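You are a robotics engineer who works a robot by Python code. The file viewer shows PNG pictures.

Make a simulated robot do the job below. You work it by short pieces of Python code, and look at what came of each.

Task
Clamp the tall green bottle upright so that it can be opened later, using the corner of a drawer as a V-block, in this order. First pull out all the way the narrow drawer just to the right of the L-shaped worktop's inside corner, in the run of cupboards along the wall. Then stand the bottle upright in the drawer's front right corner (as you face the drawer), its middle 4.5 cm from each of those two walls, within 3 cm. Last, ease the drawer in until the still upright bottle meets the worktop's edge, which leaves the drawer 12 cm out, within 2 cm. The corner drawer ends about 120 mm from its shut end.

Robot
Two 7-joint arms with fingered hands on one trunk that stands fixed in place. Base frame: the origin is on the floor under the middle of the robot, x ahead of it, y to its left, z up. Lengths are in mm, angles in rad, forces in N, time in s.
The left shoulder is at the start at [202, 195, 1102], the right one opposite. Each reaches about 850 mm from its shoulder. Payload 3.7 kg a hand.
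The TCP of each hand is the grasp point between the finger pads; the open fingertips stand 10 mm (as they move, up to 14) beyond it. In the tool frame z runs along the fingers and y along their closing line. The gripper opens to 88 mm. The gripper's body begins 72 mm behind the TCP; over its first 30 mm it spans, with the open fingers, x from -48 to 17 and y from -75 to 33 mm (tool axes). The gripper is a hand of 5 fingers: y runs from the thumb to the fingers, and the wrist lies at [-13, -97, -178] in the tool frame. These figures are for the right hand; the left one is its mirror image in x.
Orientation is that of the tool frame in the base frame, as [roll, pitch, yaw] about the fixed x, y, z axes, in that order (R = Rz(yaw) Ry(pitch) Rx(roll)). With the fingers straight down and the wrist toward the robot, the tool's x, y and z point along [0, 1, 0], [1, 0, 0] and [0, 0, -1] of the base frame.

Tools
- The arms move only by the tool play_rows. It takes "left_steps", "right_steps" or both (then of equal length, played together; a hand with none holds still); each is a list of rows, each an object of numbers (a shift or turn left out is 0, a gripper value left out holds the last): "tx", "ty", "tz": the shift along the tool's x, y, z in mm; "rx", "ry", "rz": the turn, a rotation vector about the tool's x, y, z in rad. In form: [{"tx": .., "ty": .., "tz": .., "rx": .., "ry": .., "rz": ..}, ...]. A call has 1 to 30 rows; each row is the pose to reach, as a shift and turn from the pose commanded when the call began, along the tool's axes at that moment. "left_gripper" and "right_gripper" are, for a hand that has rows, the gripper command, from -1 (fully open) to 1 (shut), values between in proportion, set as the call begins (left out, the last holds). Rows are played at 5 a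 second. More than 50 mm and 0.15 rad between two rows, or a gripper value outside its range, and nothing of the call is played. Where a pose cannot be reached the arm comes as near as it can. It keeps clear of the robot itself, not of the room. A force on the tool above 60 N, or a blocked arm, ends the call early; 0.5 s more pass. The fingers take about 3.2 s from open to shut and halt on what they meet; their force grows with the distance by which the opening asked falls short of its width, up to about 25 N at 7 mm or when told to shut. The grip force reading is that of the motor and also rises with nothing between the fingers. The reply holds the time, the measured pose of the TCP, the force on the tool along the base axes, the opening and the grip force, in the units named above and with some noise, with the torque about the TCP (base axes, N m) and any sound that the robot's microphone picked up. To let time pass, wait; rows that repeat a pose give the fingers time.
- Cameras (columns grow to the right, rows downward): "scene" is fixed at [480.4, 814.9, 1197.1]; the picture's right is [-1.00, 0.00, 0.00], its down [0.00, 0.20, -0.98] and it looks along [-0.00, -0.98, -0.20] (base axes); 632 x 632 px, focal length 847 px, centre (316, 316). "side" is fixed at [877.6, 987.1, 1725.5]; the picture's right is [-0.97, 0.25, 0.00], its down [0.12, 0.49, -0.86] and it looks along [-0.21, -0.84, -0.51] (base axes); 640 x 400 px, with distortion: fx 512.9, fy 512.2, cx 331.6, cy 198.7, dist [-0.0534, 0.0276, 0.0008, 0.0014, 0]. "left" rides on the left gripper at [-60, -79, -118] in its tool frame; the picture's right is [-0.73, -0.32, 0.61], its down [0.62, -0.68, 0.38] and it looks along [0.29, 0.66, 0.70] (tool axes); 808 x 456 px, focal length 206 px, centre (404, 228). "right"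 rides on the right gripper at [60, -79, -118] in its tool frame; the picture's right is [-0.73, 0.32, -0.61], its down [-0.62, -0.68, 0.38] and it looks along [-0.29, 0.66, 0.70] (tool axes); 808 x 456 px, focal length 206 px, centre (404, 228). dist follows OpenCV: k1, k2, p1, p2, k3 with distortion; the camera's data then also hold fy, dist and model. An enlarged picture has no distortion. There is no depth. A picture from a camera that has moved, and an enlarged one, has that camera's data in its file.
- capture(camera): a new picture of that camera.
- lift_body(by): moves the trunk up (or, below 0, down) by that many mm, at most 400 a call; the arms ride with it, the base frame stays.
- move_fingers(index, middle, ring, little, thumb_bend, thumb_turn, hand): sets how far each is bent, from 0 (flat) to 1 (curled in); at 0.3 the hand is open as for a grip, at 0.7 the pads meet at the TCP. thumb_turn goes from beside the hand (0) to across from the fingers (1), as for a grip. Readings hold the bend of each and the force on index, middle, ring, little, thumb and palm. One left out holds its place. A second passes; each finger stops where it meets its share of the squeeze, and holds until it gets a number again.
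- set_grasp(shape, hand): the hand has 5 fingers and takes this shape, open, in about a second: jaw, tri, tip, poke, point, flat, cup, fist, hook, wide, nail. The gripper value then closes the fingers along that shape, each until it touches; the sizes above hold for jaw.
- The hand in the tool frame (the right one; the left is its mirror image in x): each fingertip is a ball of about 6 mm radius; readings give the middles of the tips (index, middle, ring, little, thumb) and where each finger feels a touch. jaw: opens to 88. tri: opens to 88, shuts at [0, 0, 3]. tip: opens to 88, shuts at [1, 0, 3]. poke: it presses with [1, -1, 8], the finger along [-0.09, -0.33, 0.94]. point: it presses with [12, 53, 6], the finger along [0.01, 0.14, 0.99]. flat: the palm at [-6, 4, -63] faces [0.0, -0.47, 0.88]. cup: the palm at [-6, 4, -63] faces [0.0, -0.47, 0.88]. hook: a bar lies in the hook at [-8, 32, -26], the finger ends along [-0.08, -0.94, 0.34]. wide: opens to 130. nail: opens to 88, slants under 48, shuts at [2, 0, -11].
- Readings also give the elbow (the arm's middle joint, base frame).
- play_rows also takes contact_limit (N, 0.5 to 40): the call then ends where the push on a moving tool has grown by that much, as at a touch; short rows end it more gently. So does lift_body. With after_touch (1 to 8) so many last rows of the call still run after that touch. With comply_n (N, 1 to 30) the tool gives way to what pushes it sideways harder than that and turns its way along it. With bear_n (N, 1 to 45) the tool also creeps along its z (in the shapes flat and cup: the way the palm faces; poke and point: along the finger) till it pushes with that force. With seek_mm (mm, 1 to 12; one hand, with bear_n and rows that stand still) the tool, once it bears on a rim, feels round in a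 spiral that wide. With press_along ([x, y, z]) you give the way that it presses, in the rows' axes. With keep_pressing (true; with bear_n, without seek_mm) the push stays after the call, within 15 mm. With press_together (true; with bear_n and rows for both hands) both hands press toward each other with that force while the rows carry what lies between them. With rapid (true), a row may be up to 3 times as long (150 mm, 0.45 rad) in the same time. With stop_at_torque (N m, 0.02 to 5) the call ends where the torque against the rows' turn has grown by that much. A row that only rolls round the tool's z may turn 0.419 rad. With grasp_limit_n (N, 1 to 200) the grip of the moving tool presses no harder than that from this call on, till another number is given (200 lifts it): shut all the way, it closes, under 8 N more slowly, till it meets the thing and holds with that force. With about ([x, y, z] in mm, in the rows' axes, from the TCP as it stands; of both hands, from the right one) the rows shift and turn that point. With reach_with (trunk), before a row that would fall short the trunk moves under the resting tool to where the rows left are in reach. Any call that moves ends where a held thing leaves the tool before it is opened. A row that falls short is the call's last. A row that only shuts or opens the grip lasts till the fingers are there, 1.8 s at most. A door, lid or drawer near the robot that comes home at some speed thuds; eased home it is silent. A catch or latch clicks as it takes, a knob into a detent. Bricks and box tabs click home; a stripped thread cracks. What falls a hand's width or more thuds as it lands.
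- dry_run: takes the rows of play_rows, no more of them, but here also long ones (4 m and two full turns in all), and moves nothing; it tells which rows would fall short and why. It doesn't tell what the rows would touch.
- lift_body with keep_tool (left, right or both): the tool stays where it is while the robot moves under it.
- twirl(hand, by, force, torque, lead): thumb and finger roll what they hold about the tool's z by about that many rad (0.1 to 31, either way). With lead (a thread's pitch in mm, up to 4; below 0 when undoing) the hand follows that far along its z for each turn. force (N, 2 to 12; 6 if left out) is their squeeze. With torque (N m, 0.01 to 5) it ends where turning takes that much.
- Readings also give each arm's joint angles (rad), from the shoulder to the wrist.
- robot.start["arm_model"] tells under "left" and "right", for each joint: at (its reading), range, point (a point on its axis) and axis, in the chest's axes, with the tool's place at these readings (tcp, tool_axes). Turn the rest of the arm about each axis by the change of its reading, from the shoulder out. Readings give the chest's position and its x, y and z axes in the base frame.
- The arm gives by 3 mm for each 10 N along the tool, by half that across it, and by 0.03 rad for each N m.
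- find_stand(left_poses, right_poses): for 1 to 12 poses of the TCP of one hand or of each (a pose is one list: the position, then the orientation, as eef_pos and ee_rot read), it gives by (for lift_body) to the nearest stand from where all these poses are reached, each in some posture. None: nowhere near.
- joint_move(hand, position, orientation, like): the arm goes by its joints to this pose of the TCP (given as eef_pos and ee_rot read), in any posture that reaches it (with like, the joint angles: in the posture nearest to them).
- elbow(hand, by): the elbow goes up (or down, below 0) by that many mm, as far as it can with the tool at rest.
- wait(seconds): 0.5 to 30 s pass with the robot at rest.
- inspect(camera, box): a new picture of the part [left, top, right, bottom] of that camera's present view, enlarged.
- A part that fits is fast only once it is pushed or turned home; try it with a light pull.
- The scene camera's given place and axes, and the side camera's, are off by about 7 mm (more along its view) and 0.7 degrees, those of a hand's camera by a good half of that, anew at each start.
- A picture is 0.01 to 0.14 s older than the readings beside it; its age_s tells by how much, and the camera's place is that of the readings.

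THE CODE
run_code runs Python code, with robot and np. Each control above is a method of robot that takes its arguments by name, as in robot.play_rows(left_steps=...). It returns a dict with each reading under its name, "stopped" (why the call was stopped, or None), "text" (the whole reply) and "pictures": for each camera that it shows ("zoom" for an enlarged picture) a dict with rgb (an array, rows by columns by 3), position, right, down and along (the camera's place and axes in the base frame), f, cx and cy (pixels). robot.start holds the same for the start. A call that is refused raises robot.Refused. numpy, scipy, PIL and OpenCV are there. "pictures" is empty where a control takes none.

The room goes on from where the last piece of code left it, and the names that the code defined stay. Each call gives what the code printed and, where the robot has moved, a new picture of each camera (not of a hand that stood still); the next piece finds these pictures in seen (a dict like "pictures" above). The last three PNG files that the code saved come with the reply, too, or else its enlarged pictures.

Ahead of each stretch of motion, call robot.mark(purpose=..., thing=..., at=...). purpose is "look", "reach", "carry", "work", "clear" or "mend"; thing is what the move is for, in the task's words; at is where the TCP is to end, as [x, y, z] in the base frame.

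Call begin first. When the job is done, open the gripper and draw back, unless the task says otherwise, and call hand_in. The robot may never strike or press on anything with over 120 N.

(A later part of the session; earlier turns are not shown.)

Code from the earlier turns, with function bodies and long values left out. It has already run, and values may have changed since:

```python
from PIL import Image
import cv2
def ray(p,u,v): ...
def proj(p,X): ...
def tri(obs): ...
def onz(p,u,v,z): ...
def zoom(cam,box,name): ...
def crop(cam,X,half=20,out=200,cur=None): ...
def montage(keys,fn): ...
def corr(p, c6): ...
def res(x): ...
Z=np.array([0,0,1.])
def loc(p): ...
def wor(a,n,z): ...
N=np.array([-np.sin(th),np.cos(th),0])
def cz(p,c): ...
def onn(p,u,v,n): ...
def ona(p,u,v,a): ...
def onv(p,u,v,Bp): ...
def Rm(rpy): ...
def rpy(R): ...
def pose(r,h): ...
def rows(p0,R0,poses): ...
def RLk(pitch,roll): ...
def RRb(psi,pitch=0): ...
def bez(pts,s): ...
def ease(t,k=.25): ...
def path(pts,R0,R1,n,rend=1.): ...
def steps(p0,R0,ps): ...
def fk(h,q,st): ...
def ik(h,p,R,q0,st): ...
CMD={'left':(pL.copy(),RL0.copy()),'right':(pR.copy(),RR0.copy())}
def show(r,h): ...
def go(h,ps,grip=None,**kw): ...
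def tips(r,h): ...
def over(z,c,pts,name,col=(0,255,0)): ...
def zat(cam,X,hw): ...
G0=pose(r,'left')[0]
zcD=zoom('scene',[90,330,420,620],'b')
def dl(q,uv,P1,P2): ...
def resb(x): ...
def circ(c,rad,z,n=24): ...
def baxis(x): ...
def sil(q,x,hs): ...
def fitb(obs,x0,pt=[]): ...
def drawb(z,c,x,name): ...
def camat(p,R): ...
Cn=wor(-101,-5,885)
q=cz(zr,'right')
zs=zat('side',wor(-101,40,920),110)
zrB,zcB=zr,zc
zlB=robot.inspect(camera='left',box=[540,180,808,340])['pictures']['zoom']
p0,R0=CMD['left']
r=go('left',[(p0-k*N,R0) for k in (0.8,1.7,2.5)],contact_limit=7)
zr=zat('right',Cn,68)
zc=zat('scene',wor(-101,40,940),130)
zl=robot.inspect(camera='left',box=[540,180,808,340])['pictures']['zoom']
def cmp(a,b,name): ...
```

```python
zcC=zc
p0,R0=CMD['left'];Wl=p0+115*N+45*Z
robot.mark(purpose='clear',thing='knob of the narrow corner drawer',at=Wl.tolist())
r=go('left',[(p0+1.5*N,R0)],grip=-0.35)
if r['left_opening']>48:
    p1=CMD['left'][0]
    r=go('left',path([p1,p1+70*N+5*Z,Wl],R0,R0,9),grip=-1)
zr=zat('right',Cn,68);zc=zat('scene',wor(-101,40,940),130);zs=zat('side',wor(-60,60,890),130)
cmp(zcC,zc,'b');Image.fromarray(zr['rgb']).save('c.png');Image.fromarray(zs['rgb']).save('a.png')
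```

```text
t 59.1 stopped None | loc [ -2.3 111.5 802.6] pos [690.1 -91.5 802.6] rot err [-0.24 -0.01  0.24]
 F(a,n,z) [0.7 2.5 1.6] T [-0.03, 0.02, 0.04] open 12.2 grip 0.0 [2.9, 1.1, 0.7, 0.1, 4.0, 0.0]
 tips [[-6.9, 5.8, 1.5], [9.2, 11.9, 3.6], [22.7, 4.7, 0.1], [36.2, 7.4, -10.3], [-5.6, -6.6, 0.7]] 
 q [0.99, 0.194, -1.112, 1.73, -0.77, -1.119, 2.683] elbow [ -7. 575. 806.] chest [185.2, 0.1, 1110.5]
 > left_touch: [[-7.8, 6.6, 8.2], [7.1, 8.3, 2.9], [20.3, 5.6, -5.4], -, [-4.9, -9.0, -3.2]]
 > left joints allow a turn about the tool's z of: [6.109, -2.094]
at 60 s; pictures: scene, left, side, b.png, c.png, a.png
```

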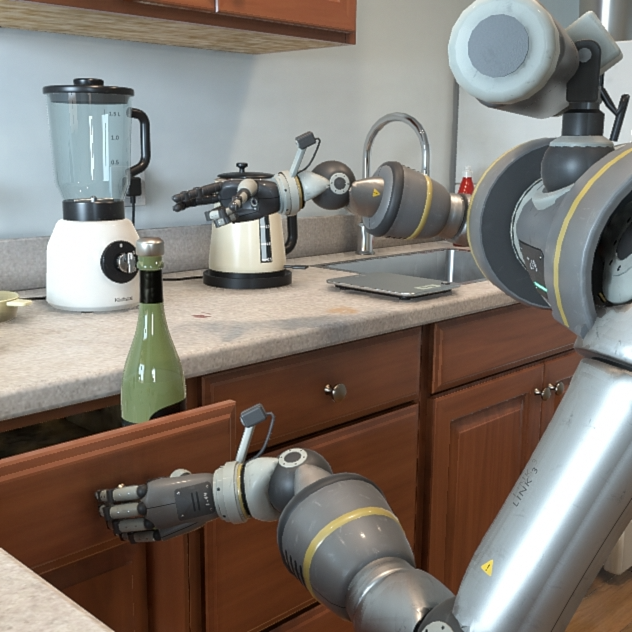

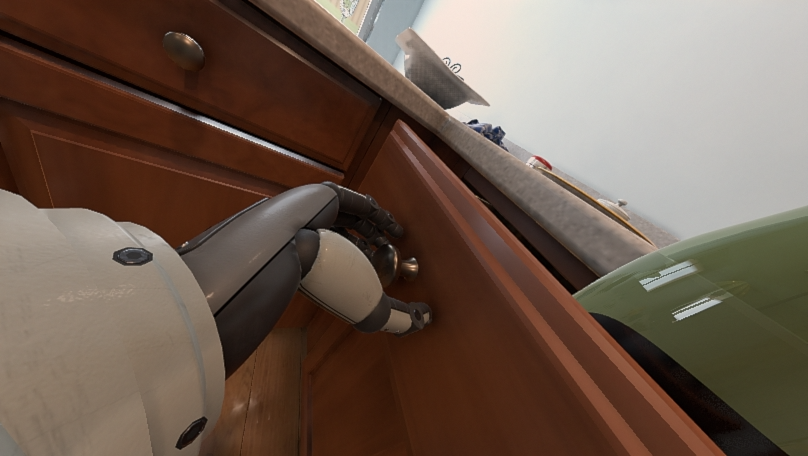

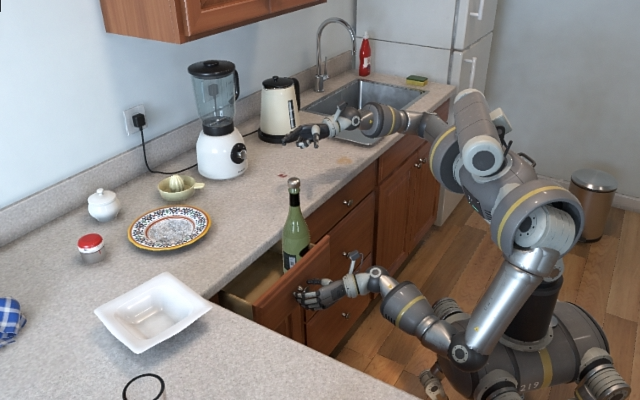

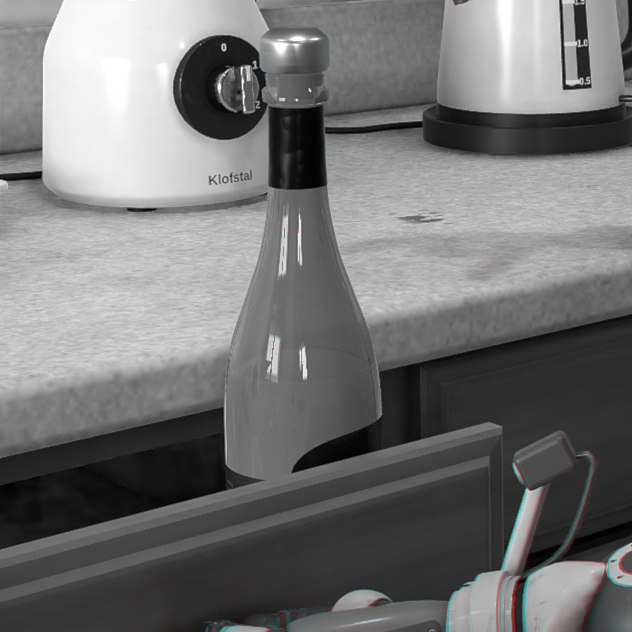

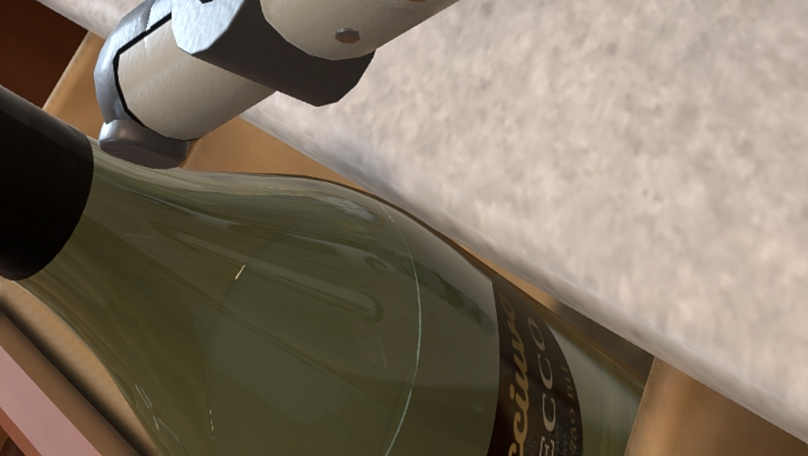

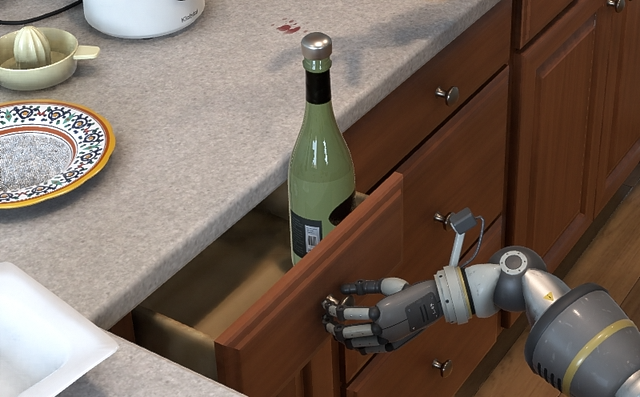

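```python
p1=CMD['left'][0]
r=go('left',path([p1,p1+70*N+3*Z,Wl],R0,R0,9),grip=-1)
zr=zat('right',Cn,68);zc=zat('scene',wor(-101,40,940),130);zs=zat('side',wor(-60,60,890),130)
cmp(zcC,zc,'b');Image.fromarray(zr['rgb']).save('c.png');Image.fromarray(zs['rgb']).save('a.png')
q=cz(zc,'scene')
nP=loc(ona(q,502,428,-177.6))[1];nP0=loc(ona(cz(zcD,'scene'),604,299,-177.6))[1];print('drawer out by camera',397.7-(nP0-nP))
Bf=wor(-101,25,0)
for ul,ur,v in [(261,330,55),(268,327,183),(224,382,415)]: print(((onv(q,ul,v,Bf)+onv(q,ur,v,Bf))/2).round(1))
```

```text
t 62.0 stopped None | loc [ -3.3 225.3 845.7] pos [609.  -11.7 845.7] rot err [-0.08  0.07  0.  ]
 F(a,n,z) [-0.   0.6  0.1] T [-0.03, -0.03, -0.02] open 80.0 grip 0.1 [0.0, 0.0, 0.0, 0.0, 0.0, 0.0]
 tips [[-5.1, 49.7, 1.5], [9.9, 49.8, 3.8], [24.3, 49.6, -0.1], [35.7, 45.7, -14.4], [-0.1, -50.1, 1.0]] 
 q [0.853, 0.468, -1.101, 2.197, -0.737, -1.26, 2.587] elbow [ 19. 673. 810.] chest [183.9, 0.3, 1111.1]
 > left joints allow a turn about the tool's z of: [5.934, -2.094]
drawer out by camera 118.10583513141825
[ 681.6 -222.4 1064.7]
[ 682.5 -222.2  998.9]
[ 682.9 -222.2  875.1]
at 63 s; pictures: scene, left, side, b.png, c.png, a.png
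```

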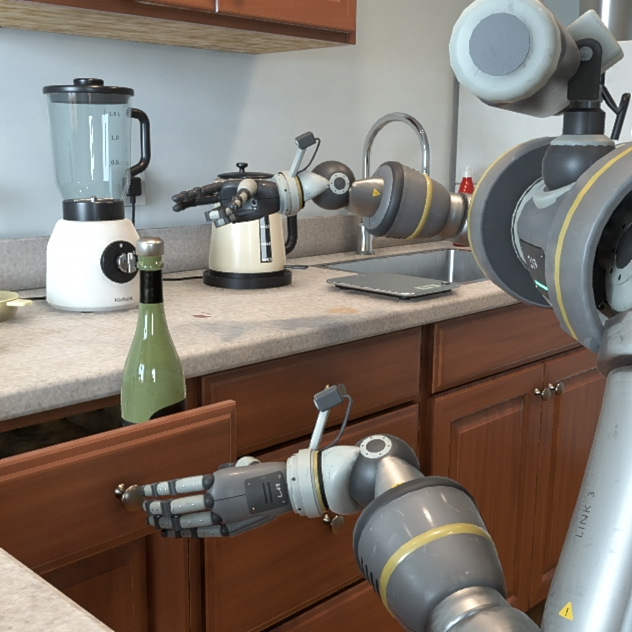

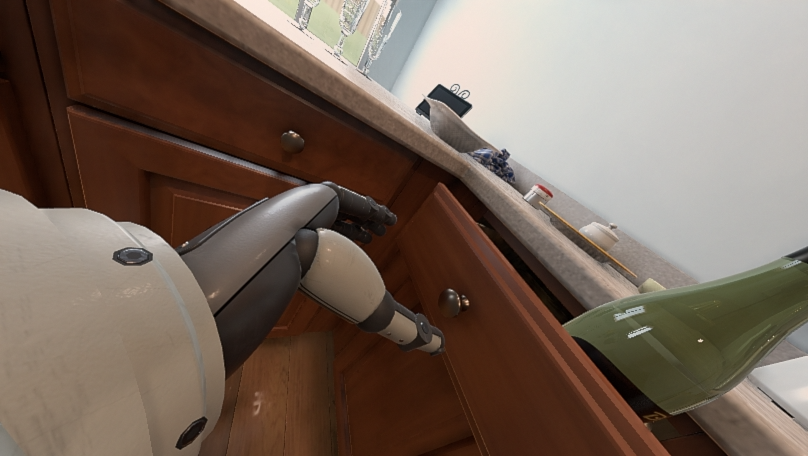

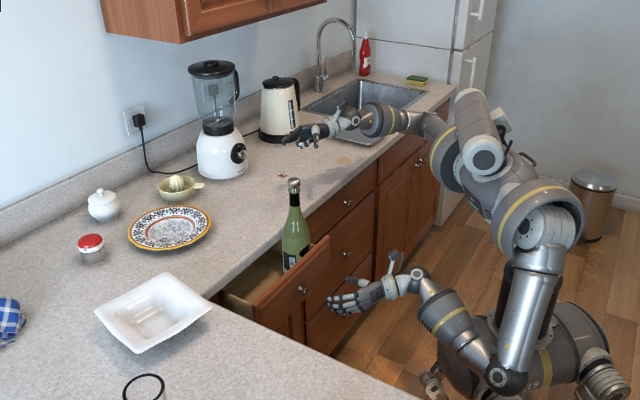

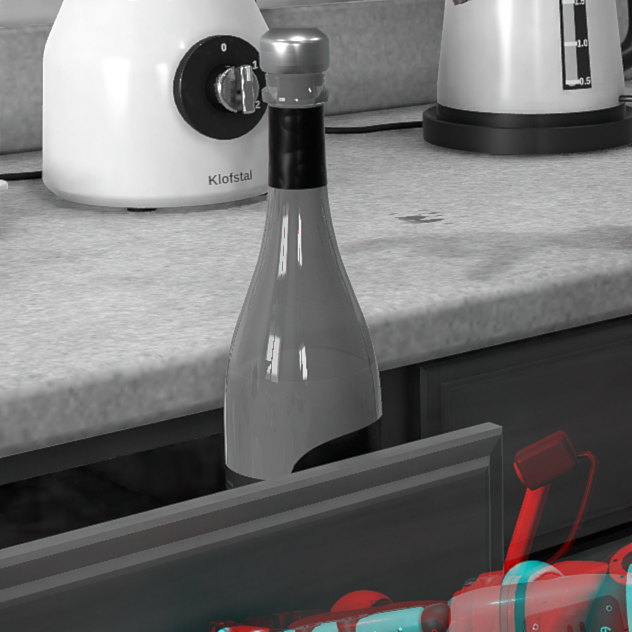

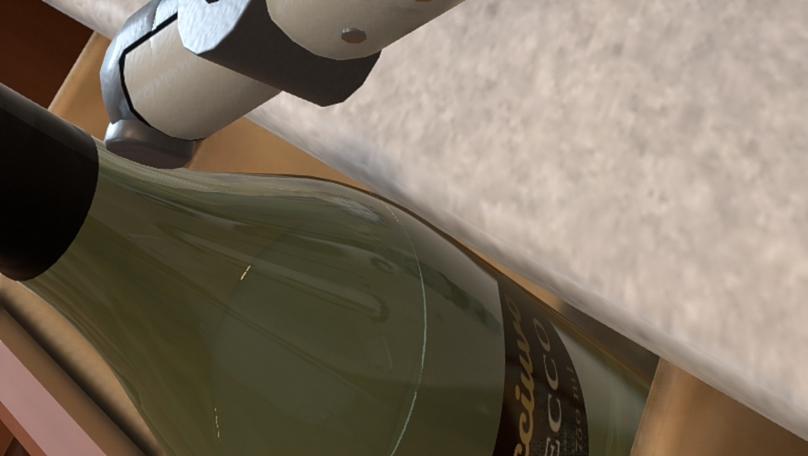

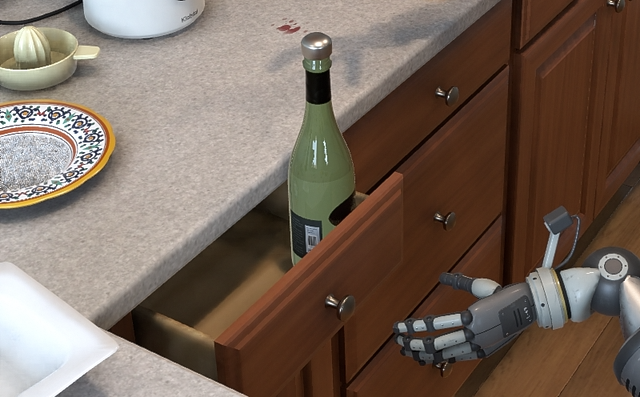

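Request:
hand_in()

```text
Handed in.
```

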